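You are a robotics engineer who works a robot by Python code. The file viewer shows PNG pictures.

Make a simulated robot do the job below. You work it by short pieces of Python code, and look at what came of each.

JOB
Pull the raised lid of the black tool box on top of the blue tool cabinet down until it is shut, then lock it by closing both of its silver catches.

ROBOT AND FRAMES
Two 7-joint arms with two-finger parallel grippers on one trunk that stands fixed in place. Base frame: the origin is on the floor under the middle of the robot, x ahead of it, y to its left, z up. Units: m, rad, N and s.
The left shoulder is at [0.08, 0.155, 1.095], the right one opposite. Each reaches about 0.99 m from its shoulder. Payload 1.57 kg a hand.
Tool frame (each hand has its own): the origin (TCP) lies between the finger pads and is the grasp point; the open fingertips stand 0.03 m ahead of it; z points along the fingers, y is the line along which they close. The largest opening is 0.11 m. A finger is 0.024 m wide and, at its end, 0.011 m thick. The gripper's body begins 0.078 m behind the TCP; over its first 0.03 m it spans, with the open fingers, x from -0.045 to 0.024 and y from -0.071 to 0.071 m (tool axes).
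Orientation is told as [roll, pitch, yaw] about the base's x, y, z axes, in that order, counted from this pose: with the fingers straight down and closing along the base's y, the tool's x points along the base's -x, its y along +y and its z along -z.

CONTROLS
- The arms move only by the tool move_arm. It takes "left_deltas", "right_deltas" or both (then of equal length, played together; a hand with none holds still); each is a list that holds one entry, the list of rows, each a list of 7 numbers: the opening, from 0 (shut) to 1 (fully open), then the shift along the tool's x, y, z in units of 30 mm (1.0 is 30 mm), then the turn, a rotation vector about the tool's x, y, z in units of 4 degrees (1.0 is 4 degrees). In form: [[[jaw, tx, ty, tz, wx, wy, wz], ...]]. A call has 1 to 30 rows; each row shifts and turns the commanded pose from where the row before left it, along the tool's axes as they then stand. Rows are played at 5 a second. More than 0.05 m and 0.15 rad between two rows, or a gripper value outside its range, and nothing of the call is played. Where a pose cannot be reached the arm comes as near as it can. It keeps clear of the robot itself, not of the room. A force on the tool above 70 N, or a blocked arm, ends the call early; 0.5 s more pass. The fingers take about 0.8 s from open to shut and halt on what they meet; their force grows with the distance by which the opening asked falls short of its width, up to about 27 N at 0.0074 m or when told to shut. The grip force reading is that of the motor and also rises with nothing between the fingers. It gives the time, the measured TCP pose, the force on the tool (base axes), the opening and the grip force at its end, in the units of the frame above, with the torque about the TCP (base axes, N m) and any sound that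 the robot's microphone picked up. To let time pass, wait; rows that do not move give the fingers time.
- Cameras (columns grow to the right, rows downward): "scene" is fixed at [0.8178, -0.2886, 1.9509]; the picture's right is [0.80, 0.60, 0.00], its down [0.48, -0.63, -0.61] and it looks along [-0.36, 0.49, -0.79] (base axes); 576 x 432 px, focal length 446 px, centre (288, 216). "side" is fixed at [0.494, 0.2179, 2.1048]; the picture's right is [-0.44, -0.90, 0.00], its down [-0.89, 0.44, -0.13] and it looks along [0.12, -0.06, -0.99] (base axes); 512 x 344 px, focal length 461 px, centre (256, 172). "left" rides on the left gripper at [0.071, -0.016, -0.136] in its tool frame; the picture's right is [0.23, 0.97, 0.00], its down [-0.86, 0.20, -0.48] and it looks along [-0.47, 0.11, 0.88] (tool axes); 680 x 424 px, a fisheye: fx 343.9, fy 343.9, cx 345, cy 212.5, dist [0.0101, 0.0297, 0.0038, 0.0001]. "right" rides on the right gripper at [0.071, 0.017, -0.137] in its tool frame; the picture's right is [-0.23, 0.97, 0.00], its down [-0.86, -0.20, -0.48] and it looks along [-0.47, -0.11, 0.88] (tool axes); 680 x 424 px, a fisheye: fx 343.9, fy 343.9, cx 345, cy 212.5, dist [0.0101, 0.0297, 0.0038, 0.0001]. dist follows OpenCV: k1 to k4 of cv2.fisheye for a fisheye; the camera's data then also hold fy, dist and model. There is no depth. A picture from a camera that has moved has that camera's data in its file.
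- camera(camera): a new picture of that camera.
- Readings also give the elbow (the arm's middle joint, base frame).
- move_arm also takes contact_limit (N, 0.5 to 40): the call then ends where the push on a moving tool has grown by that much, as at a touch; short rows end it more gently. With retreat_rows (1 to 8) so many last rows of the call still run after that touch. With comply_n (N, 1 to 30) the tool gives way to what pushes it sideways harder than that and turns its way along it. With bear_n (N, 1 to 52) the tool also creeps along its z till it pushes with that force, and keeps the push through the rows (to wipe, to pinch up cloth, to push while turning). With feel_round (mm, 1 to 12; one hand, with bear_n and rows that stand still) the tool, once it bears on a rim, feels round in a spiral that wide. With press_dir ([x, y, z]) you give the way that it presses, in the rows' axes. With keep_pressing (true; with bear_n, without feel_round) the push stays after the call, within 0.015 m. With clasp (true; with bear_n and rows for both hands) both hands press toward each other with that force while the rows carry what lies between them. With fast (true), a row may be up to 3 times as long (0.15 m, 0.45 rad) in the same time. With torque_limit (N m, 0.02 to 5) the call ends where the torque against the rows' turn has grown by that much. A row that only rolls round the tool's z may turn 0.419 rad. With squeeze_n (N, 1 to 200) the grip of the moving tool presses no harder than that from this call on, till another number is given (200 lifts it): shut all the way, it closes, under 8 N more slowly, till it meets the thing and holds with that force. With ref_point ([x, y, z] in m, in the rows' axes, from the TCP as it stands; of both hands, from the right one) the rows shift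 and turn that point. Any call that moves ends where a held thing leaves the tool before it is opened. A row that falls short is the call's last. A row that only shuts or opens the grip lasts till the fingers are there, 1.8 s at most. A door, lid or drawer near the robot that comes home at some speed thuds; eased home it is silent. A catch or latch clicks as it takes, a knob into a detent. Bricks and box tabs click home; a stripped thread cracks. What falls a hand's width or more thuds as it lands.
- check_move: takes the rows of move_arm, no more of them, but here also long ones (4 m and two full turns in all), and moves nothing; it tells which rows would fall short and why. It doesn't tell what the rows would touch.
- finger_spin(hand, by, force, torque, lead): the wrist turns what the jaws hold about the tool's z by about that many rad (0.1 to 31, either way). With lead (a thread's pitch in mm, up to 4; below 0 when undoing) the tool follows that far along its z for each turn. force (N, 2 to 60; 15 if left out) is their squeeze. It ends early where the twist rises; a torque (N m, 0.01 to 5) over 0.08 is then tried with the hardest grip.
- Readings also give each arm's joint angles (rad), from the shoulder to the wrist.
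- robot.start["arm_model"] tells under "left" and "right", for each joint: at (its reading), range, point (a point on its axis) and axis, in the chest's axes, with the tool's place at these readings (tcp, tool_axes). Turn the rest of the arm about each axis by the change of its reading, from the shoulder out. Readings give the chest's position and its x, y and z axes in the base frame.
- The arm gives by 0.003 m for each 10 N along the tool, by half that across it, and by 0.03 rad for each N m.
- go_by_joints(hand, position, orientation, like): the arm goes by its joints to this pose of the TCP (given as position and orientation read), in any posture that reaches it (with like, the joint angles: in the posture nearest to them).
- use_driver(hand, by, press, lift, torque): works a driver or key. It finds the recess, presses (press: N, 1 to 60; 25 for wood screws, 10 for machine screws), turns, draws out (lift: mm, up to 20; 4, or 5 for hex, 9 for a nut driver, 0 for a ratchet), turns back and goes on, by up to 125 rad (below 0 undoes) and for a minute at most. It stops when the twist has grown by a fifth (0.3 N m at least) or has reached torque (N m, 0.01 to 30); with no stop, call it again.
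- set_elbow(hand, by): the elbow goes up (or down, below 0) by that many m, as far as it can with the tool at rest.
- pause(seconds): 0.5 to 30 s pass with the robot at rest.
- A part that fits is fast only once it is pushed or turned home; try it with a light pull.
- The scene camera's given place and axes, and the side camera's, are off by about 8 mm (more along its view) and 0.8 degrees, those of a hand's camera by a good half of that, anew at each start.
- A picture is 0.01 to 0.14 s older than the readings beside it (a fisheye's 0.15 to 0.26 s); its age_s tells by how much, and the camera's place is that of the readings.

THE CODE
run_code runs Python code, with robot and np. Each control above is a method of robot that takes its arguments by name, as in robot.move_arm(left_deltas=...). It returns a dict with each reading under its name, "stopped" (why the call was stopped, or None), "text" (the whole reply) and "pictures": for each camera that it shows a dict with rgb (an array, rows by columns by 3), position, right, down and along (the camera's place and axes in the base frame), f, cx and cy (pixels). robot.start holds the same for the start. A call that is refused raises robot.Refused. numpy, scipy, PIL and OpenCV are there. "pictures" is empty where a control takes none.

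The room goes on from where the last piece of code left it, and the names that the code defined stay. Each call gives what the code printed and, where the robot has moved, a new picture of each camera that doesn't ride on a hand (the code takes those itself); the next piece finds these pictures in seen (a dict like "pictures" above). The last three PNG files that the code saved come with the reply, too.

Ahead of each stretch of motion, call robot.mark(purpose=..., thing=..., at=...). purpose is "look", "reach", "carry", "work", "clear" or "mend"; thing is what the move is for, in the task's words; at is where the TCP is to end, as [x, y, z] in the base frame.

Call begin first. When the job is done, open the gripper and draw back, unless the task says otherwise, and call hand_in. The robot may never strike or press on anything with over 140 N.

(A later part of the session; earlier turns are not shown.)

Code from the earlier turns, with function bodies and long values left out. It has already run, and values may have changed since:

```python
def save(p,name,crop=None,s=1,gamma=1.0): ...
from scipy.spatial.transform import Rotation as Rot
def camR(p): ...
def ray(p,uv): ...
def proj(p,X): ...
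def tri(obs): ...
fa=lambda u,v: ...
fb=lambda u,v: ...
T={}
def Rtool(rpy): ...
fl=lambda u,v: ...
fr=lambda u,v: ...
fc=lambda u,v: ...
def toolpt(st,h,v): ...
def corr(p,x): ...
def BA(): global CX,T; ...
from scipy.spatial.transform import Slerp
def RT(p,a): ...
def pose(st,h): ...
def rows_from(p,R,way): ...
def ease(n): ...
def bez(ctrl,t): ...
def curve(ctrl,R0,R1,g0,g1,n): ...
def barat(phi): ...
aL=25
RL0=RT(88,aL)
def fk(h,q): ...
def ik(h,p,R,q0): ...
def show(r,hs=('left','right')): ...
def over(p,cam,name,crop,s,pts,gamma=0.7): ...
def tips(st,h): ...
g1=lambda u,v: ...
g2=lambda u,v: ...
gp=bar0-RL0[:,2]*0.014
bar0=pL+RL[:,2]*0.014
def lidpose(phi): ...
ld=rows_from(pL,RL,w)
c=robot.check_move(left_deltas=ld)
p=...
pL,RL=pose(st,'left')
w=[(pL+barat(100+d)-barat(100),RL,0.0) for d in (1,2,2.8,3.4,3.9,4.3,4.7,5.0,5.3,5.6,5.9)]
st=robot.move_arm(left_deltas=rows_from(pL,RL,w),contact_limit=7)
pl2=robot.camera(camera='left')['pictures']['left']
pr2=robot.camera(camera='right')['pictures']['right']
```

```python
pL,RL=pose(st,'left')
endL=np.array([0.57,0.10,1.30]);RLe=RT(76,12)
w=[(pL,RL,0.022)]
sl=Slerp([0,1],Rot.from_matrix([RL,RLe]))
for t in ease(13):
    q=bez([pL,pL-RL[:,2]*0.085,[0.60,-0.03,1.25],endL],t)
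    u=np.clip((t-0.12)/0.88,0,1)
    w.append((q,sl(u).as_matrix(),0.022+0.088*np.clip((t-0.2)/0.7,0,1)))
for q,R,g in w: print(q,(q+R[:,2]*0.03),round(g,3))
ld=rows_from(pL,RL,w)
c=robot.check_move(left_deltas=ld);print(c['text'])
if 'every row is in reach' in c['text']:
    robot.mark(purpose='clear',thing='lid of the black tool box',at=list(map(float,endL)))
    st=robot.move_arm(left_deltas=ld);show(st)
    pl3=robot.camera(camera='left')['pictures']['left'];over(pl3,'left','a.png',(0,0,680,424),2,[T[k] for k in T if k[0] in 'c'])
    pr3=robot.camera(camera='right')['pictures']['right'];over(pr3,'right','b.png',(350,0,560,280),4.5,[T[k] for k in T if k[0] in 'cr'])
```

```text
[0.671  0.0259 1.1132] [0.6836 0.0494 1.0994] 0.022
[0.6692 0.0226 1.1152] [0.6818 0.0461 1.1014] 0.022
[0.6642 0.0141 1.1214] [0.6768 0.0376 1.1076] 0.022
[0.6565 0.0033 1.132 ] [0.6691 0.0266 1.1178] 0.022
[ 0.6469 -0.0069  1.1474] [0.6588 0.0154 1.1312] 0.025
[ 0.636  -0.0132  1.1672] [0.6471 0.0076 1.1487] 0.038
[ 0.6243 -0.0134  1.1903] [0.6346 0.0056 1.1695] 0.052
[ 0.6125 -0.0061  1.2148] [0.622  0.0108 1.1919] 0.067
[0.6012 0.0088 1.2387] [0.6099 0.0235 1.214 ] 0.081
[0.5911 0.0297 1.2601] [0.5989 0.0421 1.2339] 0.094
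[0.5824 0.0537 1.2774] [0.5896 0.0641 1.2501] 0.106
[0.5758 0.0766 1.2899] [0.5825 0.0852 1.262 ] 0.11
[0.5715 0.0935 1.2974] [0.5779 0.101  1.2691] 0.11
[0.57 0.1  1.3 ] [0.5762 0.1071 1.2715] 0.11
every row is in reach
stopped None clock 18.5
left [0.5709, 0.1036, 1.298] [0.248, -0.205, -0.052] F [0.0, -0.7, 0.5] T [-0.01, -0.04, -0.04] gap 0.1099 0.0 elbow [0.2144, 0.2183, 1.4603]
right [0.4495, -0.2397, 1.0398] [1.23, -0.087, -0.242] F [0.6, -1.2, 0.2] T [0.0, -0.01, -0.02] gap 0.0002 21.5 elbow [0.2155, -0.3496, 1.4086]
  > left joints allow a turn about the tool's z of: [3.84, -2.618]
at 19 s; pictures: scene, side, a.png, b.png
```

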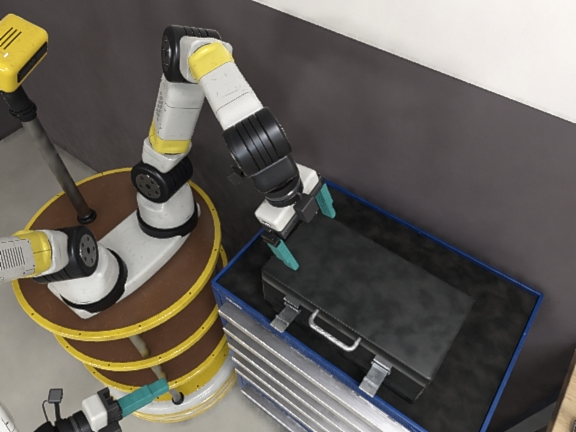

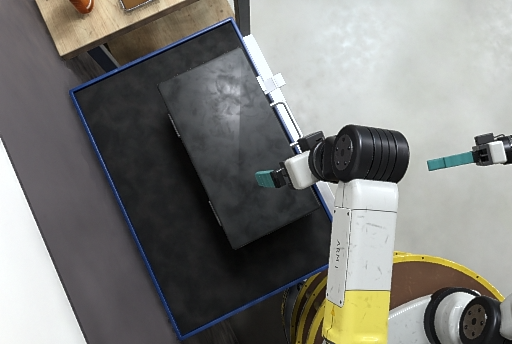

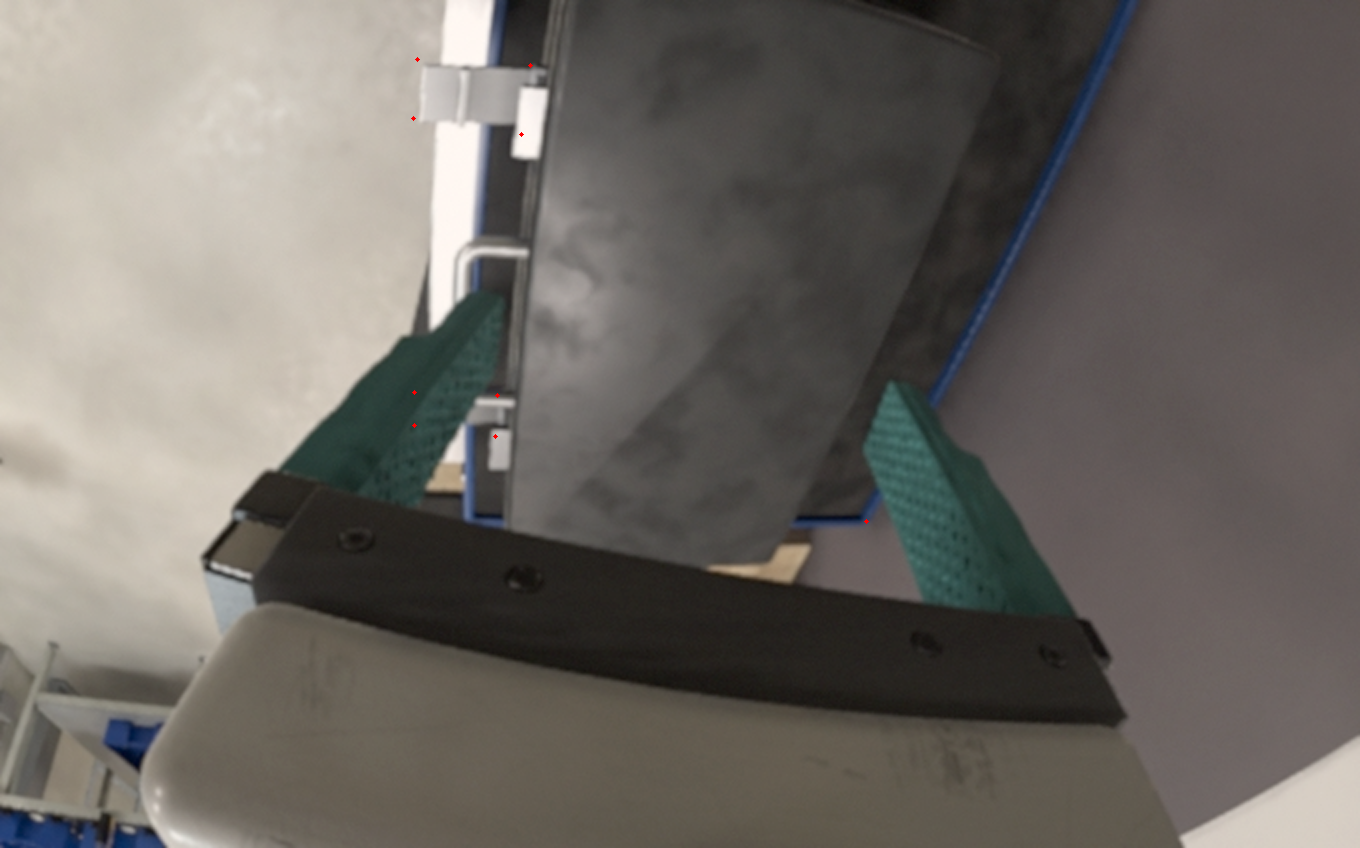

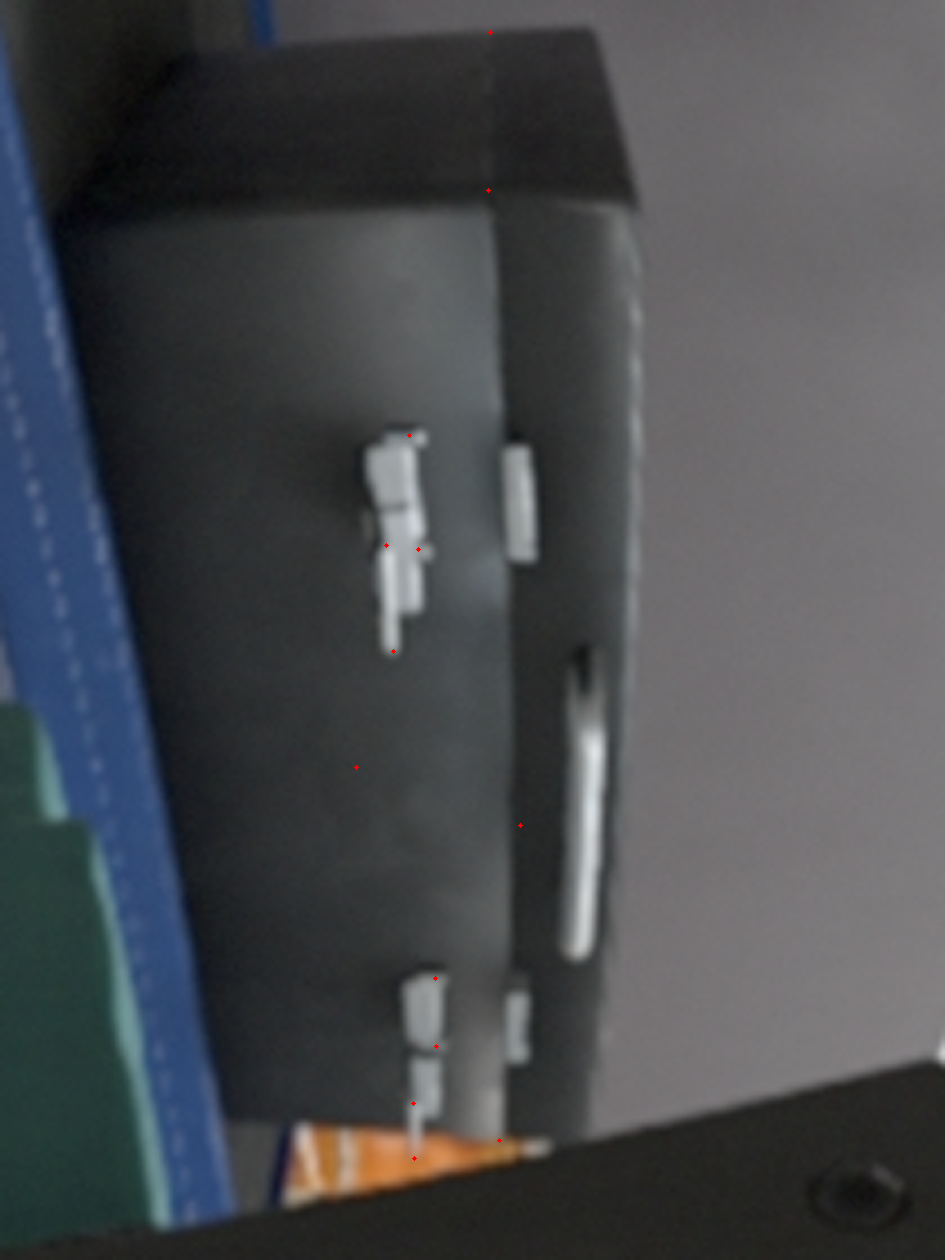

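```python
E=np.array([0,0.010,0.029]);PV=np.array([0.063,1.057])
def catchE(x,th,u=0.042,v=0.011):
    t=np.radians(th);return np.r_[x,PV+u*np.array([-np.cos(t),np.sin(t)])+v*np.array([-np.sin(t),-np.cos(t)])]
R1=RT(18,4);x1=0.572
pR,RRn=pose(st,'right')
q0=catchE(x1,-20)-R1@E
w=curve([pR,q0+[-0.005,-0.10,-0.004],q0],RRn,R1,0,0,10)
w2=[(catchE(x1,-20+88*t)-R1@E,R1,0) for t in ease(9)]
c=robot.check_move(right_deltas=rows_from(pR,RRn,w+w2));print(c['text'])
if 'every row is in reach' in c['text']:
    robot.mark(purpose='reach',thing='near silver catch',at=list(map(float,q0)))
    st=robot.move_arm(right_deltas=rows_from(pR,RRn,w));show(st,['right']);print(q0)
    if st['stopped'] is None and np.linalg.norm(st['right_ft_force'])<4:
        robot.mark(purpose='work',thing='near silver catch',at=list(map(float,catchE(x1,90)-R1@E)))
        st=robot.move_arm(right_deltas=rows_from(*pose(st,'right'),w2));show(st,['right']);print(w2[-1][0],toolpt(st,'right',E))
    p=robot.camera(camera='left')['pictures']['left'];save(p,'a.png',(130,0,330,150),6,0.8)
    p=robot.camera(camera='right')['pictures']['right'];save(p,'b.png',(240,70,480,270),5,0.7)
```

```text
every row is in reach
stopped None clock 20.9
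right [0.5715, -0.0043, 1.0324] [1.257, -0.023, -0.065] F [-0.1, -0.8, -0.5] T [0.01, -0.02, 0.0] gap 0.0002 21.3 elbow [0.326, -0.2892, 1.3705]
  > right joints allow a turn about the tool's z of: [4.014, -3.84]
[ 0.57   -0.0033  1.0317]
stopped None clock 22.9
right [0.5684, 0.0073, 1.0915] [1.257, -0.025, -0.065] F [0.0, -1.7, 0.3] T [0.01, -0.01, -0.03] gap 0.0002 21.6 elbow [0.294, -0.2752, 1.4043]
  > right joints allow a turn about the tool's z of: [3.84, -2.269]
[0.57   0.0065 1.0913] [0.5704 0.0379 1.0921]
at 23 s; pictures: scene, side, a.png, b.png
```

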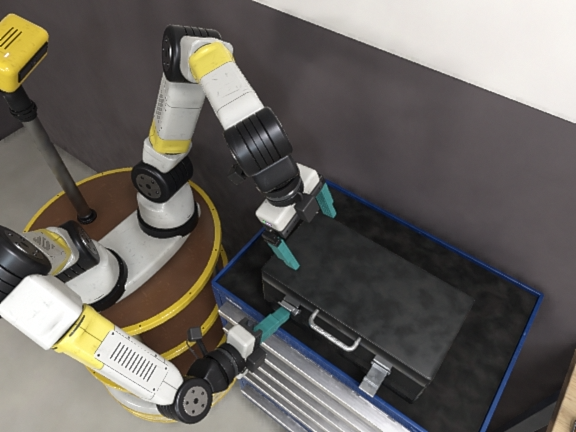

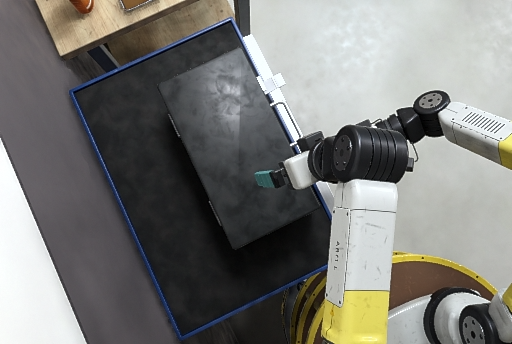

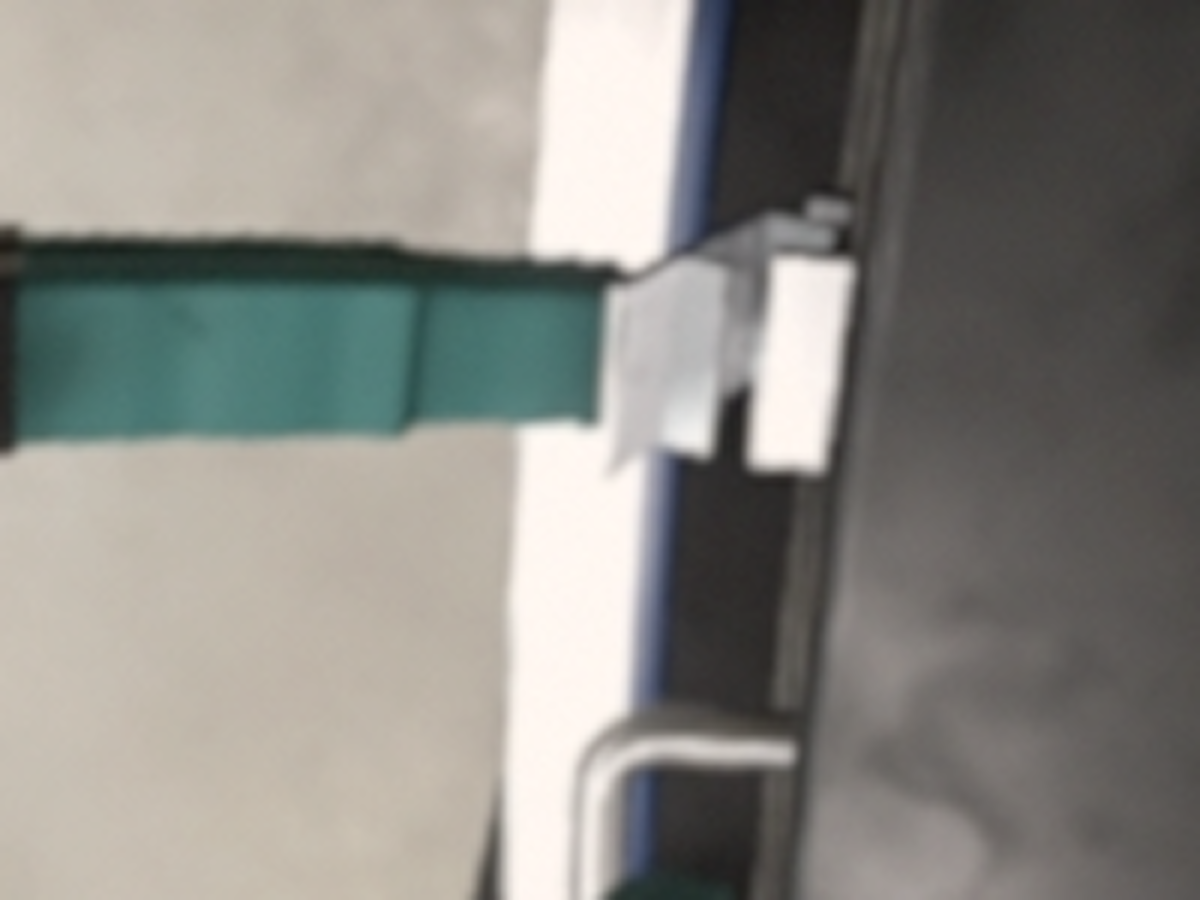

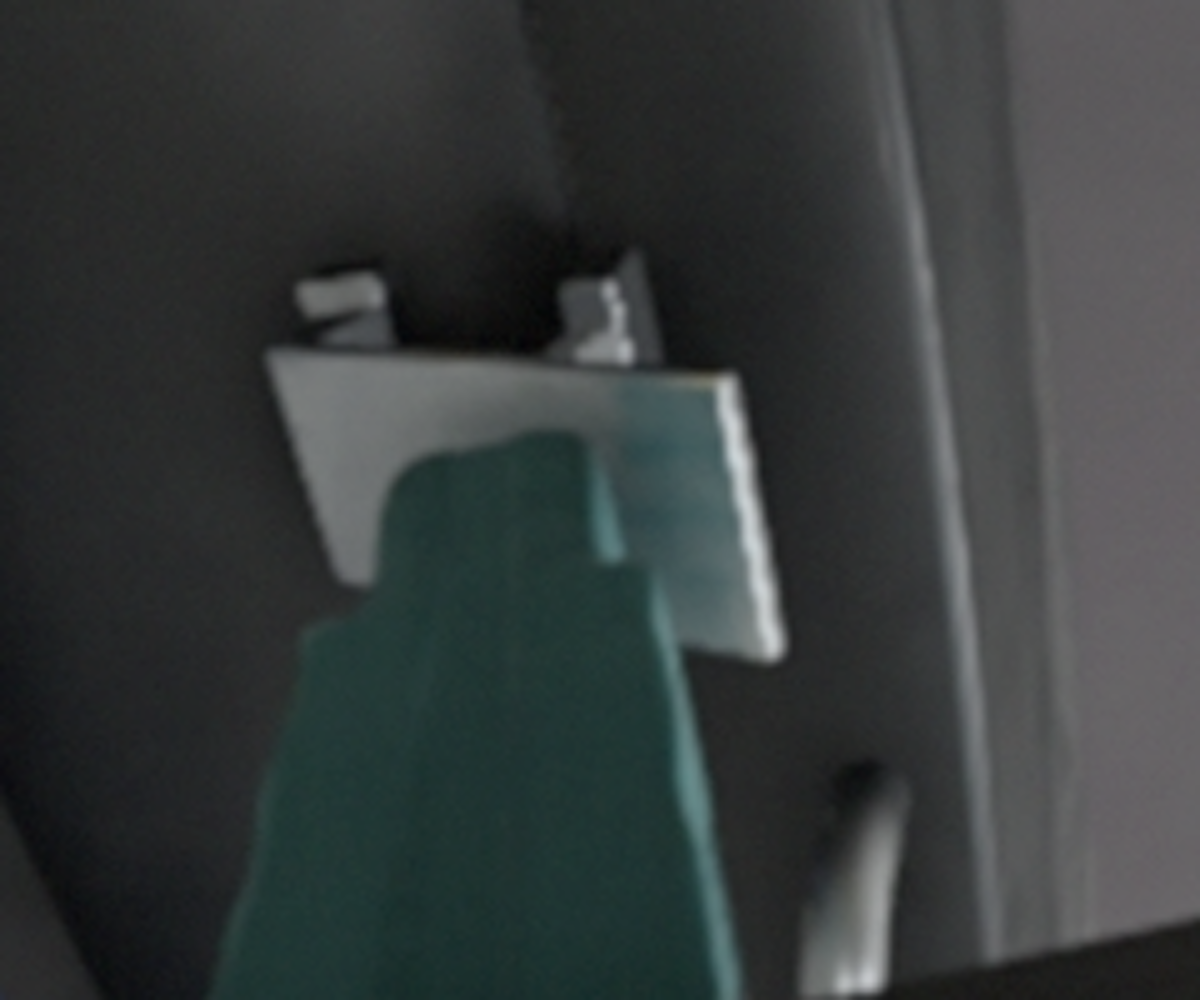

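```python
w3=[(catchE(x1,th)-R1@E,R1,0) for th in (74,79,83,86,89,91.5,94,96,98)]
robot.mark(purpose='work',thing='near silver catch',at=list(map(float,catchE(x1,91)-R1@E)))
st=robot.move_arm(right_deltas=rows_from(*pose(st,'right'),w3),contact_limit=10);show(st,['right']);print(toolpt(st,'right',E))
p=robot.camera(camera='left')['pictures']['left'];save(p,'a.png',(130,0,330,150),6,0.8);pl4=p
p=robot.camera(camera='right')['pictures']['right'];save(p,'b.png',(240,70,480,270),5,0.7);pr4=p
```

```text
stopped None clock 25.0
right [0.5712, 0.0252, 1.1001] [1.263, -0.018, -0.068] F [-0.8, -4.3, -0.6] T [-0.04, -0.01, 0.08] gap 0.0002 21.0 elbow [0.2958, -0.2684, 1.4035]
  > right joints allow a turn about the tool's z of: [3.84, -4.014]
  > heard: click
[0.5733 0.0558 1.1008]
at 25 s; pictures: scene, side, a.png, b.png
```

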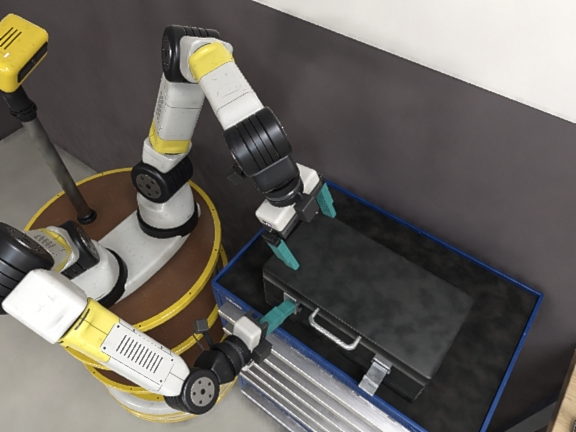

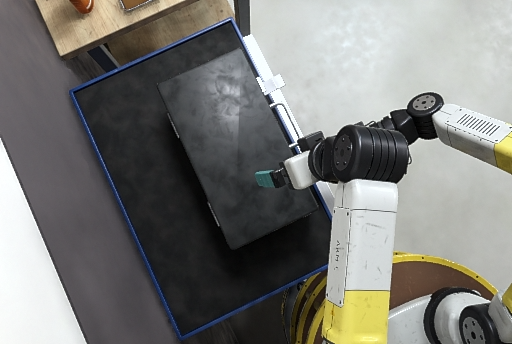

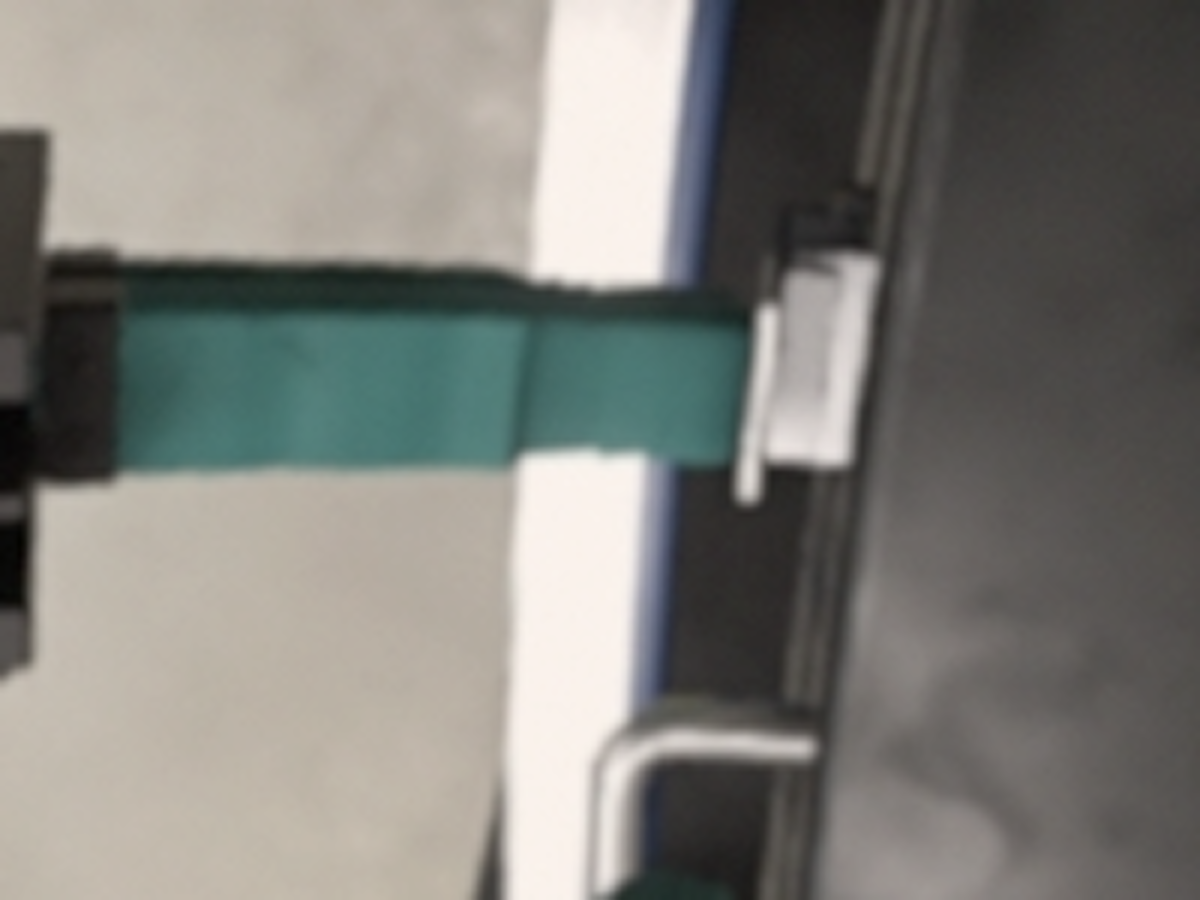

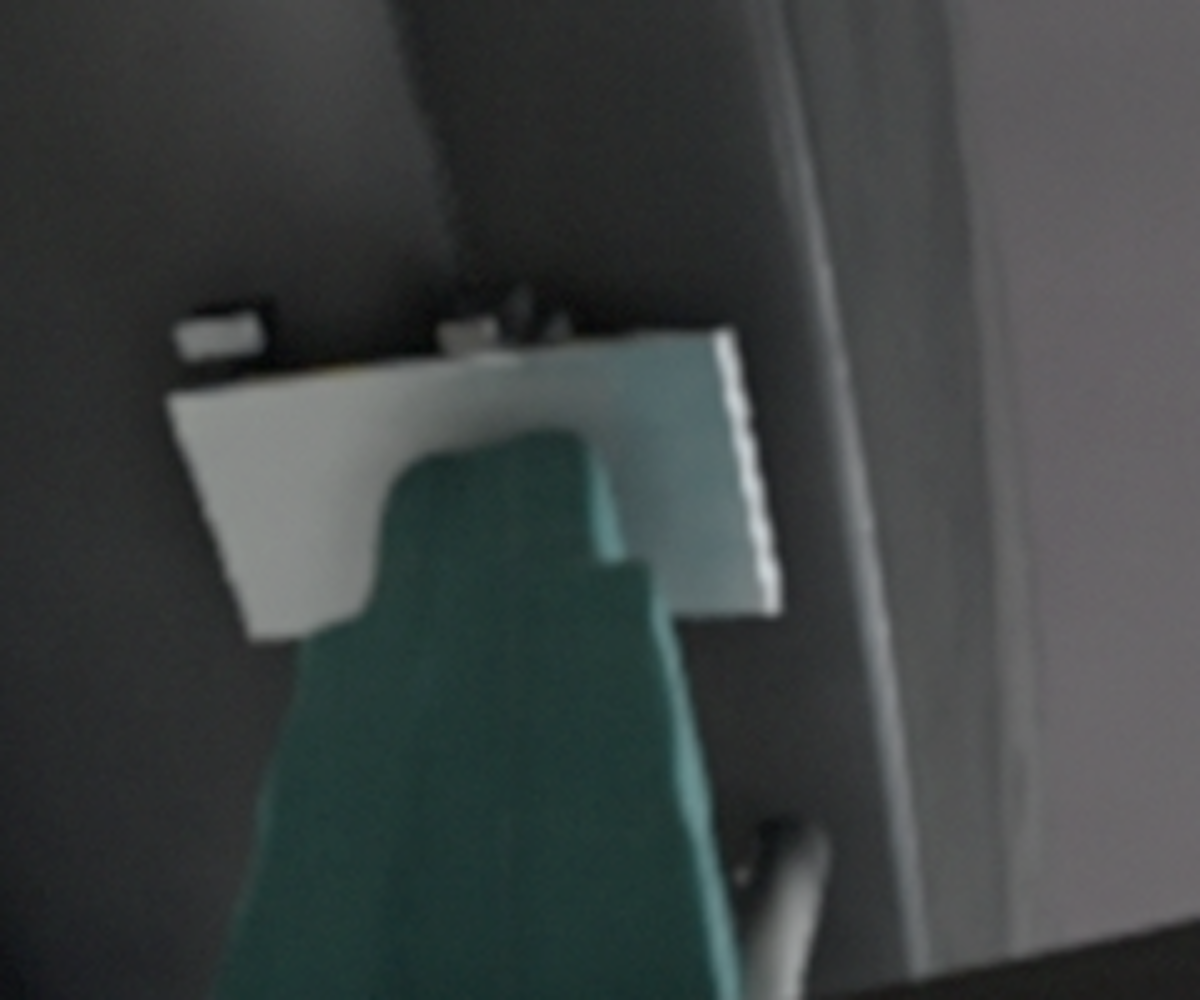

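```python
R2=RT(18,8);x2=0.793;PV=np.array([0.063,1.057])
pR,RRn=pose(st,'right')
q0=catchE(x2,-20)-R2@E
w=curve([pR,pR+[0.005,-0.10,-0.012],q0+[-0.02,-0.10,-0.012],q0],RRn,R2,0,0,12)
w2=[(catchE(x2,-20+88*t)-R2@E,R2,0) for t in ease(9)]
for q,R,g in w: print(q+R@E)
c=robot.check_move(right_deltas=rows_from(pR,RRn,w+w2));print(c['text'])
if 'every row is in reach' in c['text']:
    robot.mark(purpose='reach',thing='far silver catch',at=list(map(float,q0)))
    st=robot.move_arm(right_deltas=rows_from(pR,RRn,w));show(st,['right']);print(q0)
    if st['stopped'] is None and np.linalg.norm(st['right_ft_force'])<4:
        robot.mark(purpose='work',thing='far silver catch',at=list(map(float,catchE(x2,90)-R2@E)))
        st=robot.move_arm(right_deltas=rows_from(*pose(st,'right'),w2));show(st,['right']);print(w2[-1][0],toolpt(st,'right',E))
    p=robot.camera(camera='left')['pictures']['left'];save(p,'a.png',(130,0,350,270),4.5,0.8)
    p=robot.camera(camera='right')['pictures']['right'];save(p,'b.png',(240,70,480,270),5,0.7)
```

```text
[0.5738 0.05   1.1001]
[0.5775 0.0348 1.0973]
[0.5883 0.0144 1.0916]
[ 0.6092 -0.0066  1.0825]
[ 0.6402 -0.0237  1.0706]
[ 0.6775 -0.0334  1.0576]
[ 0.7155 -0.034   1.0457]
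[ 0.7484 -0.0255  1.0368]
[ 0.772  -0.0104  1.0321]
[0.7857 0.0072 1.0309]
[0.7916 0.0215 1.0317]
[0.793  0.0273 1.0323]
every row is in reach
stopped None clock 27.9
right [0.7883, -0.0023, 1.0316] [1.259, -0.038, -0.133] F [0.3, 0.7, 0.4] T [0.0, 0.0, 0.03] gap 0.0002 21.3 elbow [0.4285, -0.2499, 1.2465]
  > right joints allow a turn about the tool's z of: [3.491, -3.316]
[ 0.789  -0.0031  1.0317]
stopped None clock 30.1
right [0.7899, 0.0085, 1.0897] [1.258, -0.048, -0.131] F [-0.2, -0.7, -0.2] T [0.02, -0.01, 0.0] gap 0.0002 21.2 elbow [0.4195, -0.2379, 1.2754]
  > right joints allow a turn about the tool's z of: [3.491, -3.316]
[0.789  0.0067 1.0912] [0.7939 0.0389 1.0903]
at 30 s; pictures: scene, side, a.png, b.png
```

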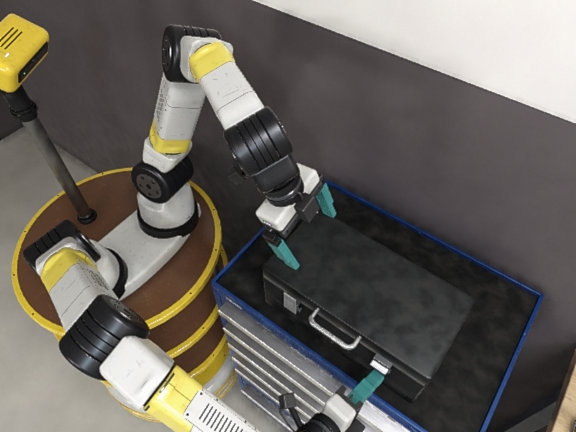

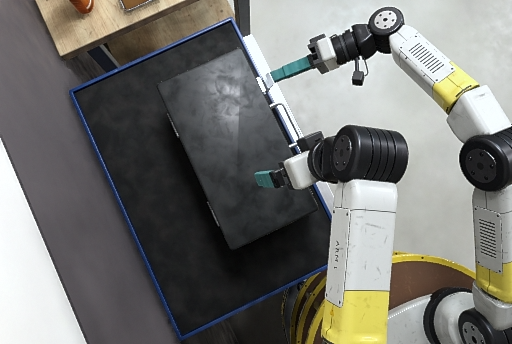

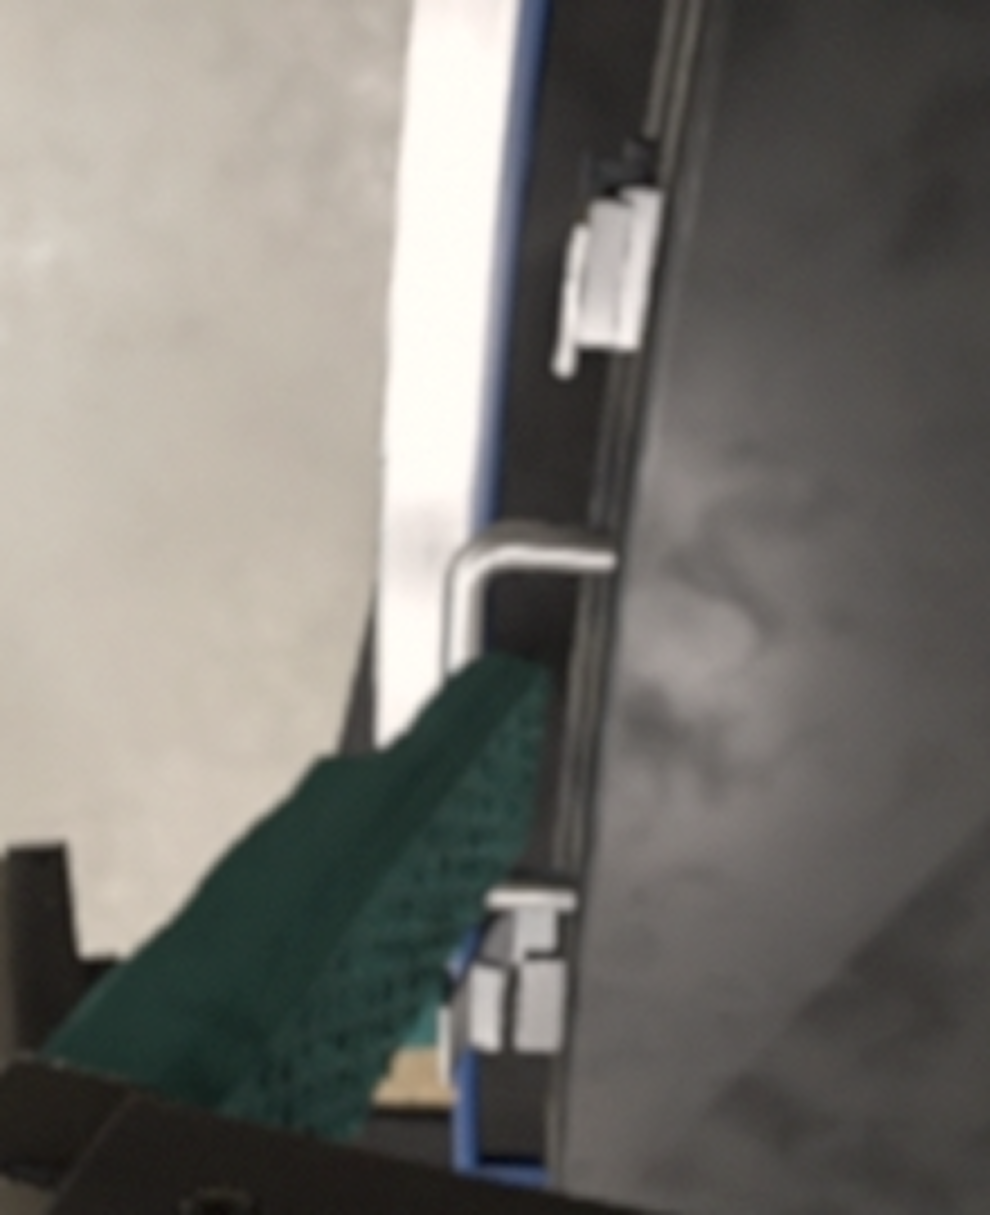

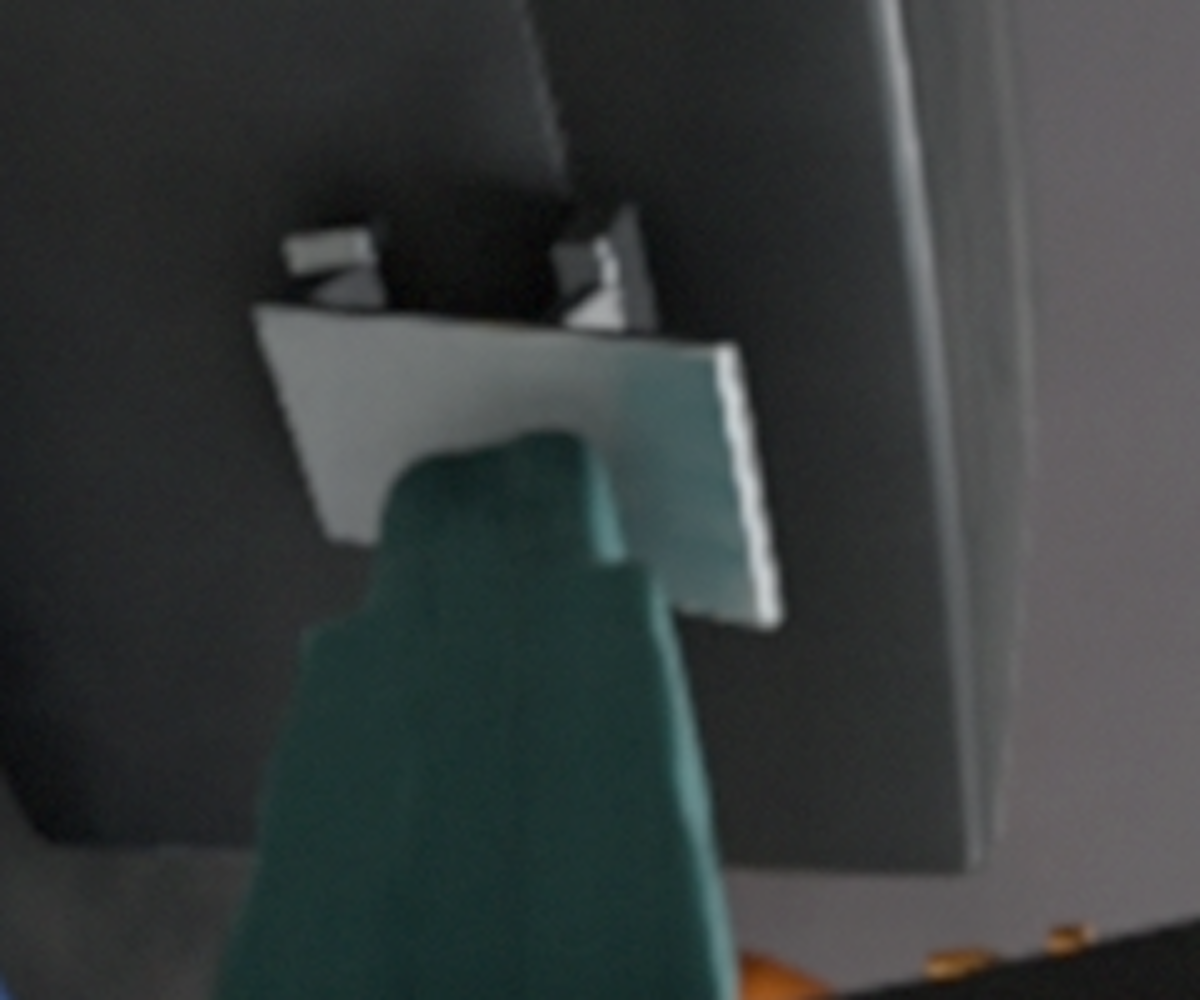

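```python
w3=[(catchE(x2,th)-R2@E,R2,0) for th in (75,80,84,87,90,92.5,95,97,99)]
robot.mark(purpose='work',thing='far silver catch',at=list(map(float,w3[-1][0])))
st=robot.move_arm(right_deltas=rows_from(*pose(st,'right'),w3),contact_limit=10);show(st,['right']);print(toolpt(st,'right',E))
p=robot.camera(camera='left')['pictures']['left'];save(p,'a.png',(130,0,350,270),4.5,0.8)
p=robot.camera(camera='right')['pictures']['right'];save(p,'b.png',(240,70,480,270),5,0.7);pr5=p
```

```text
stopped None clock 32.1
right [0.7884, 0.0232, 1.099] [1.258, -0.048, -0.131] F [0.4, -5.1, 0.7] T [0.01, 0.0, 0.03] gap 0.0002 20.9 elbow [0.4168, -0.2318, 1.2801]
  > right joints allow a turn about the tool's z of: [3.316, -3.491]
  > heard: click
[0.7924 0.0536 1.0996]
at 32 s; pictures: scene, side, a.png, b.png
```

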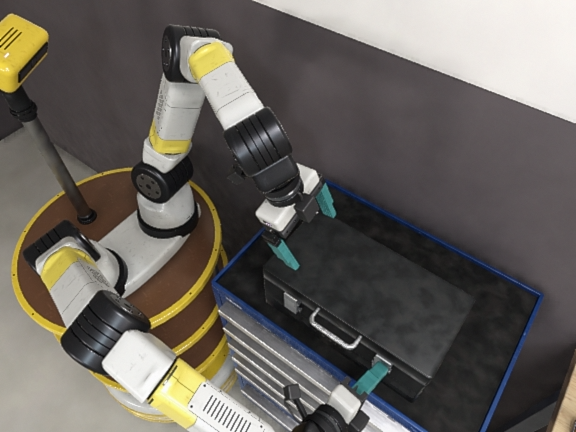

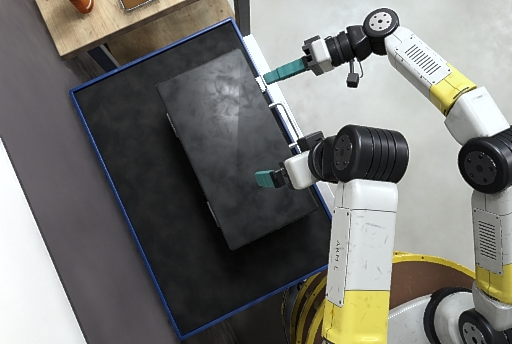

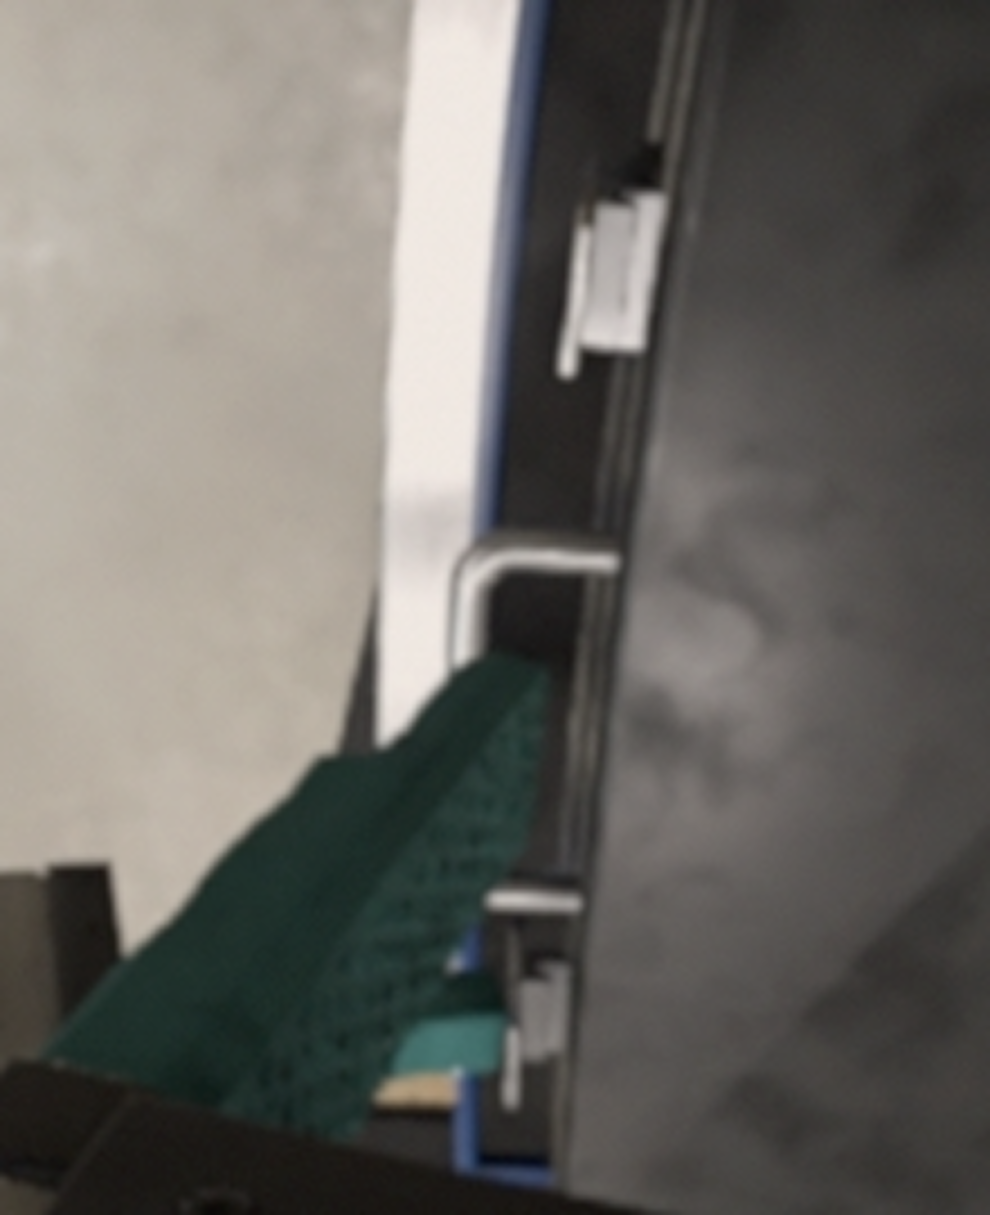

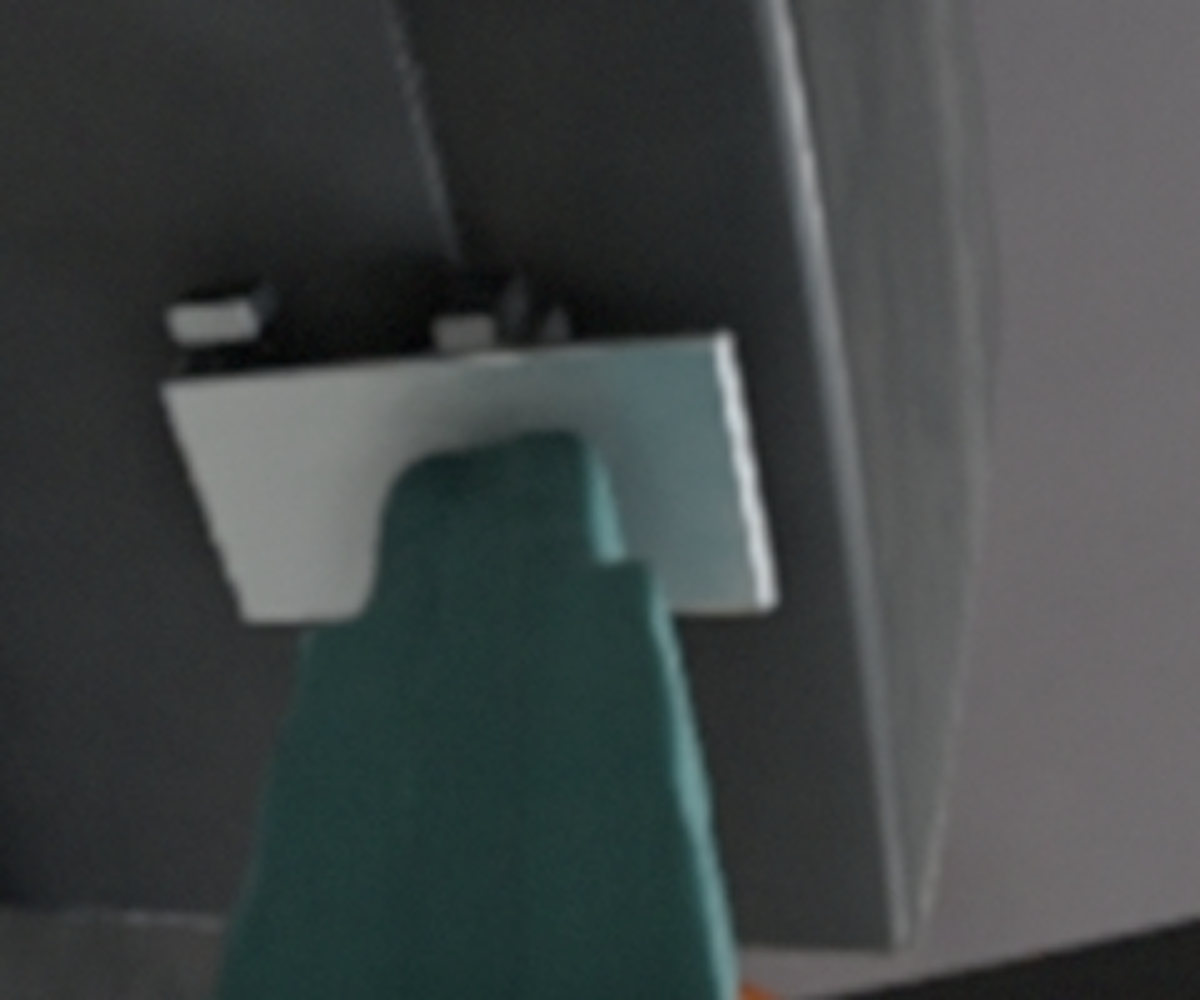

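```python
pR,RRn=pose(st,'right');endR=np.array([0.70,-0.14,1.15])
w=curve([pR,pR-RRn[:,2]*0.09,endR],RRn,R2,0,0.11,8)
w=[(q,R,0 if i<2 else g) for i,(q,R,g) in enumerate(w)]
robot.mark(purpose='clear',thing='far silver catch',at=list(map(float,endR)))
st=robot.move_arm(right_deltas=rows_from(pR,RRn,w));show(st)
pl6=robot.camera(camera='left')['pictures']['left'];save(pl6,'a.png',(130,0,350,270),4.5,0.8)
pr6=robot.camera(camera='right')['pictures']['right'];save(pr6,'b.png',None,2,0.7)
ps6=robot.camera(camera='scene')['pictures']['scene'];save(ps6,'c.png',(250,260,440,410),6,0.7)
```

```text
stopped None clock 34.1
left [0.5719, 0.104, 1.2983] [0.251, -0.207, -0.049] F [0.0, 0.0, 0.1] T [0.0, -0.01, -0.02] gap 0.1099 0.0 elbow [0.2164, 0.2138, 1.4607]
right [0.6979, -0.137, 1.1517] [1.257, -0.041, -0.14] F [-1.0, 0.7, -0.5] T [-0.02, -0.04, 0.04] gap 0.1101 0.0 elbow [0.3357, -0.3077, 1.3509]
  > right joints allow a turn about the tool's z of: [3.491, -3.665]
at 34 s; pictures: scene, side, a.png, b.png, c.png
```

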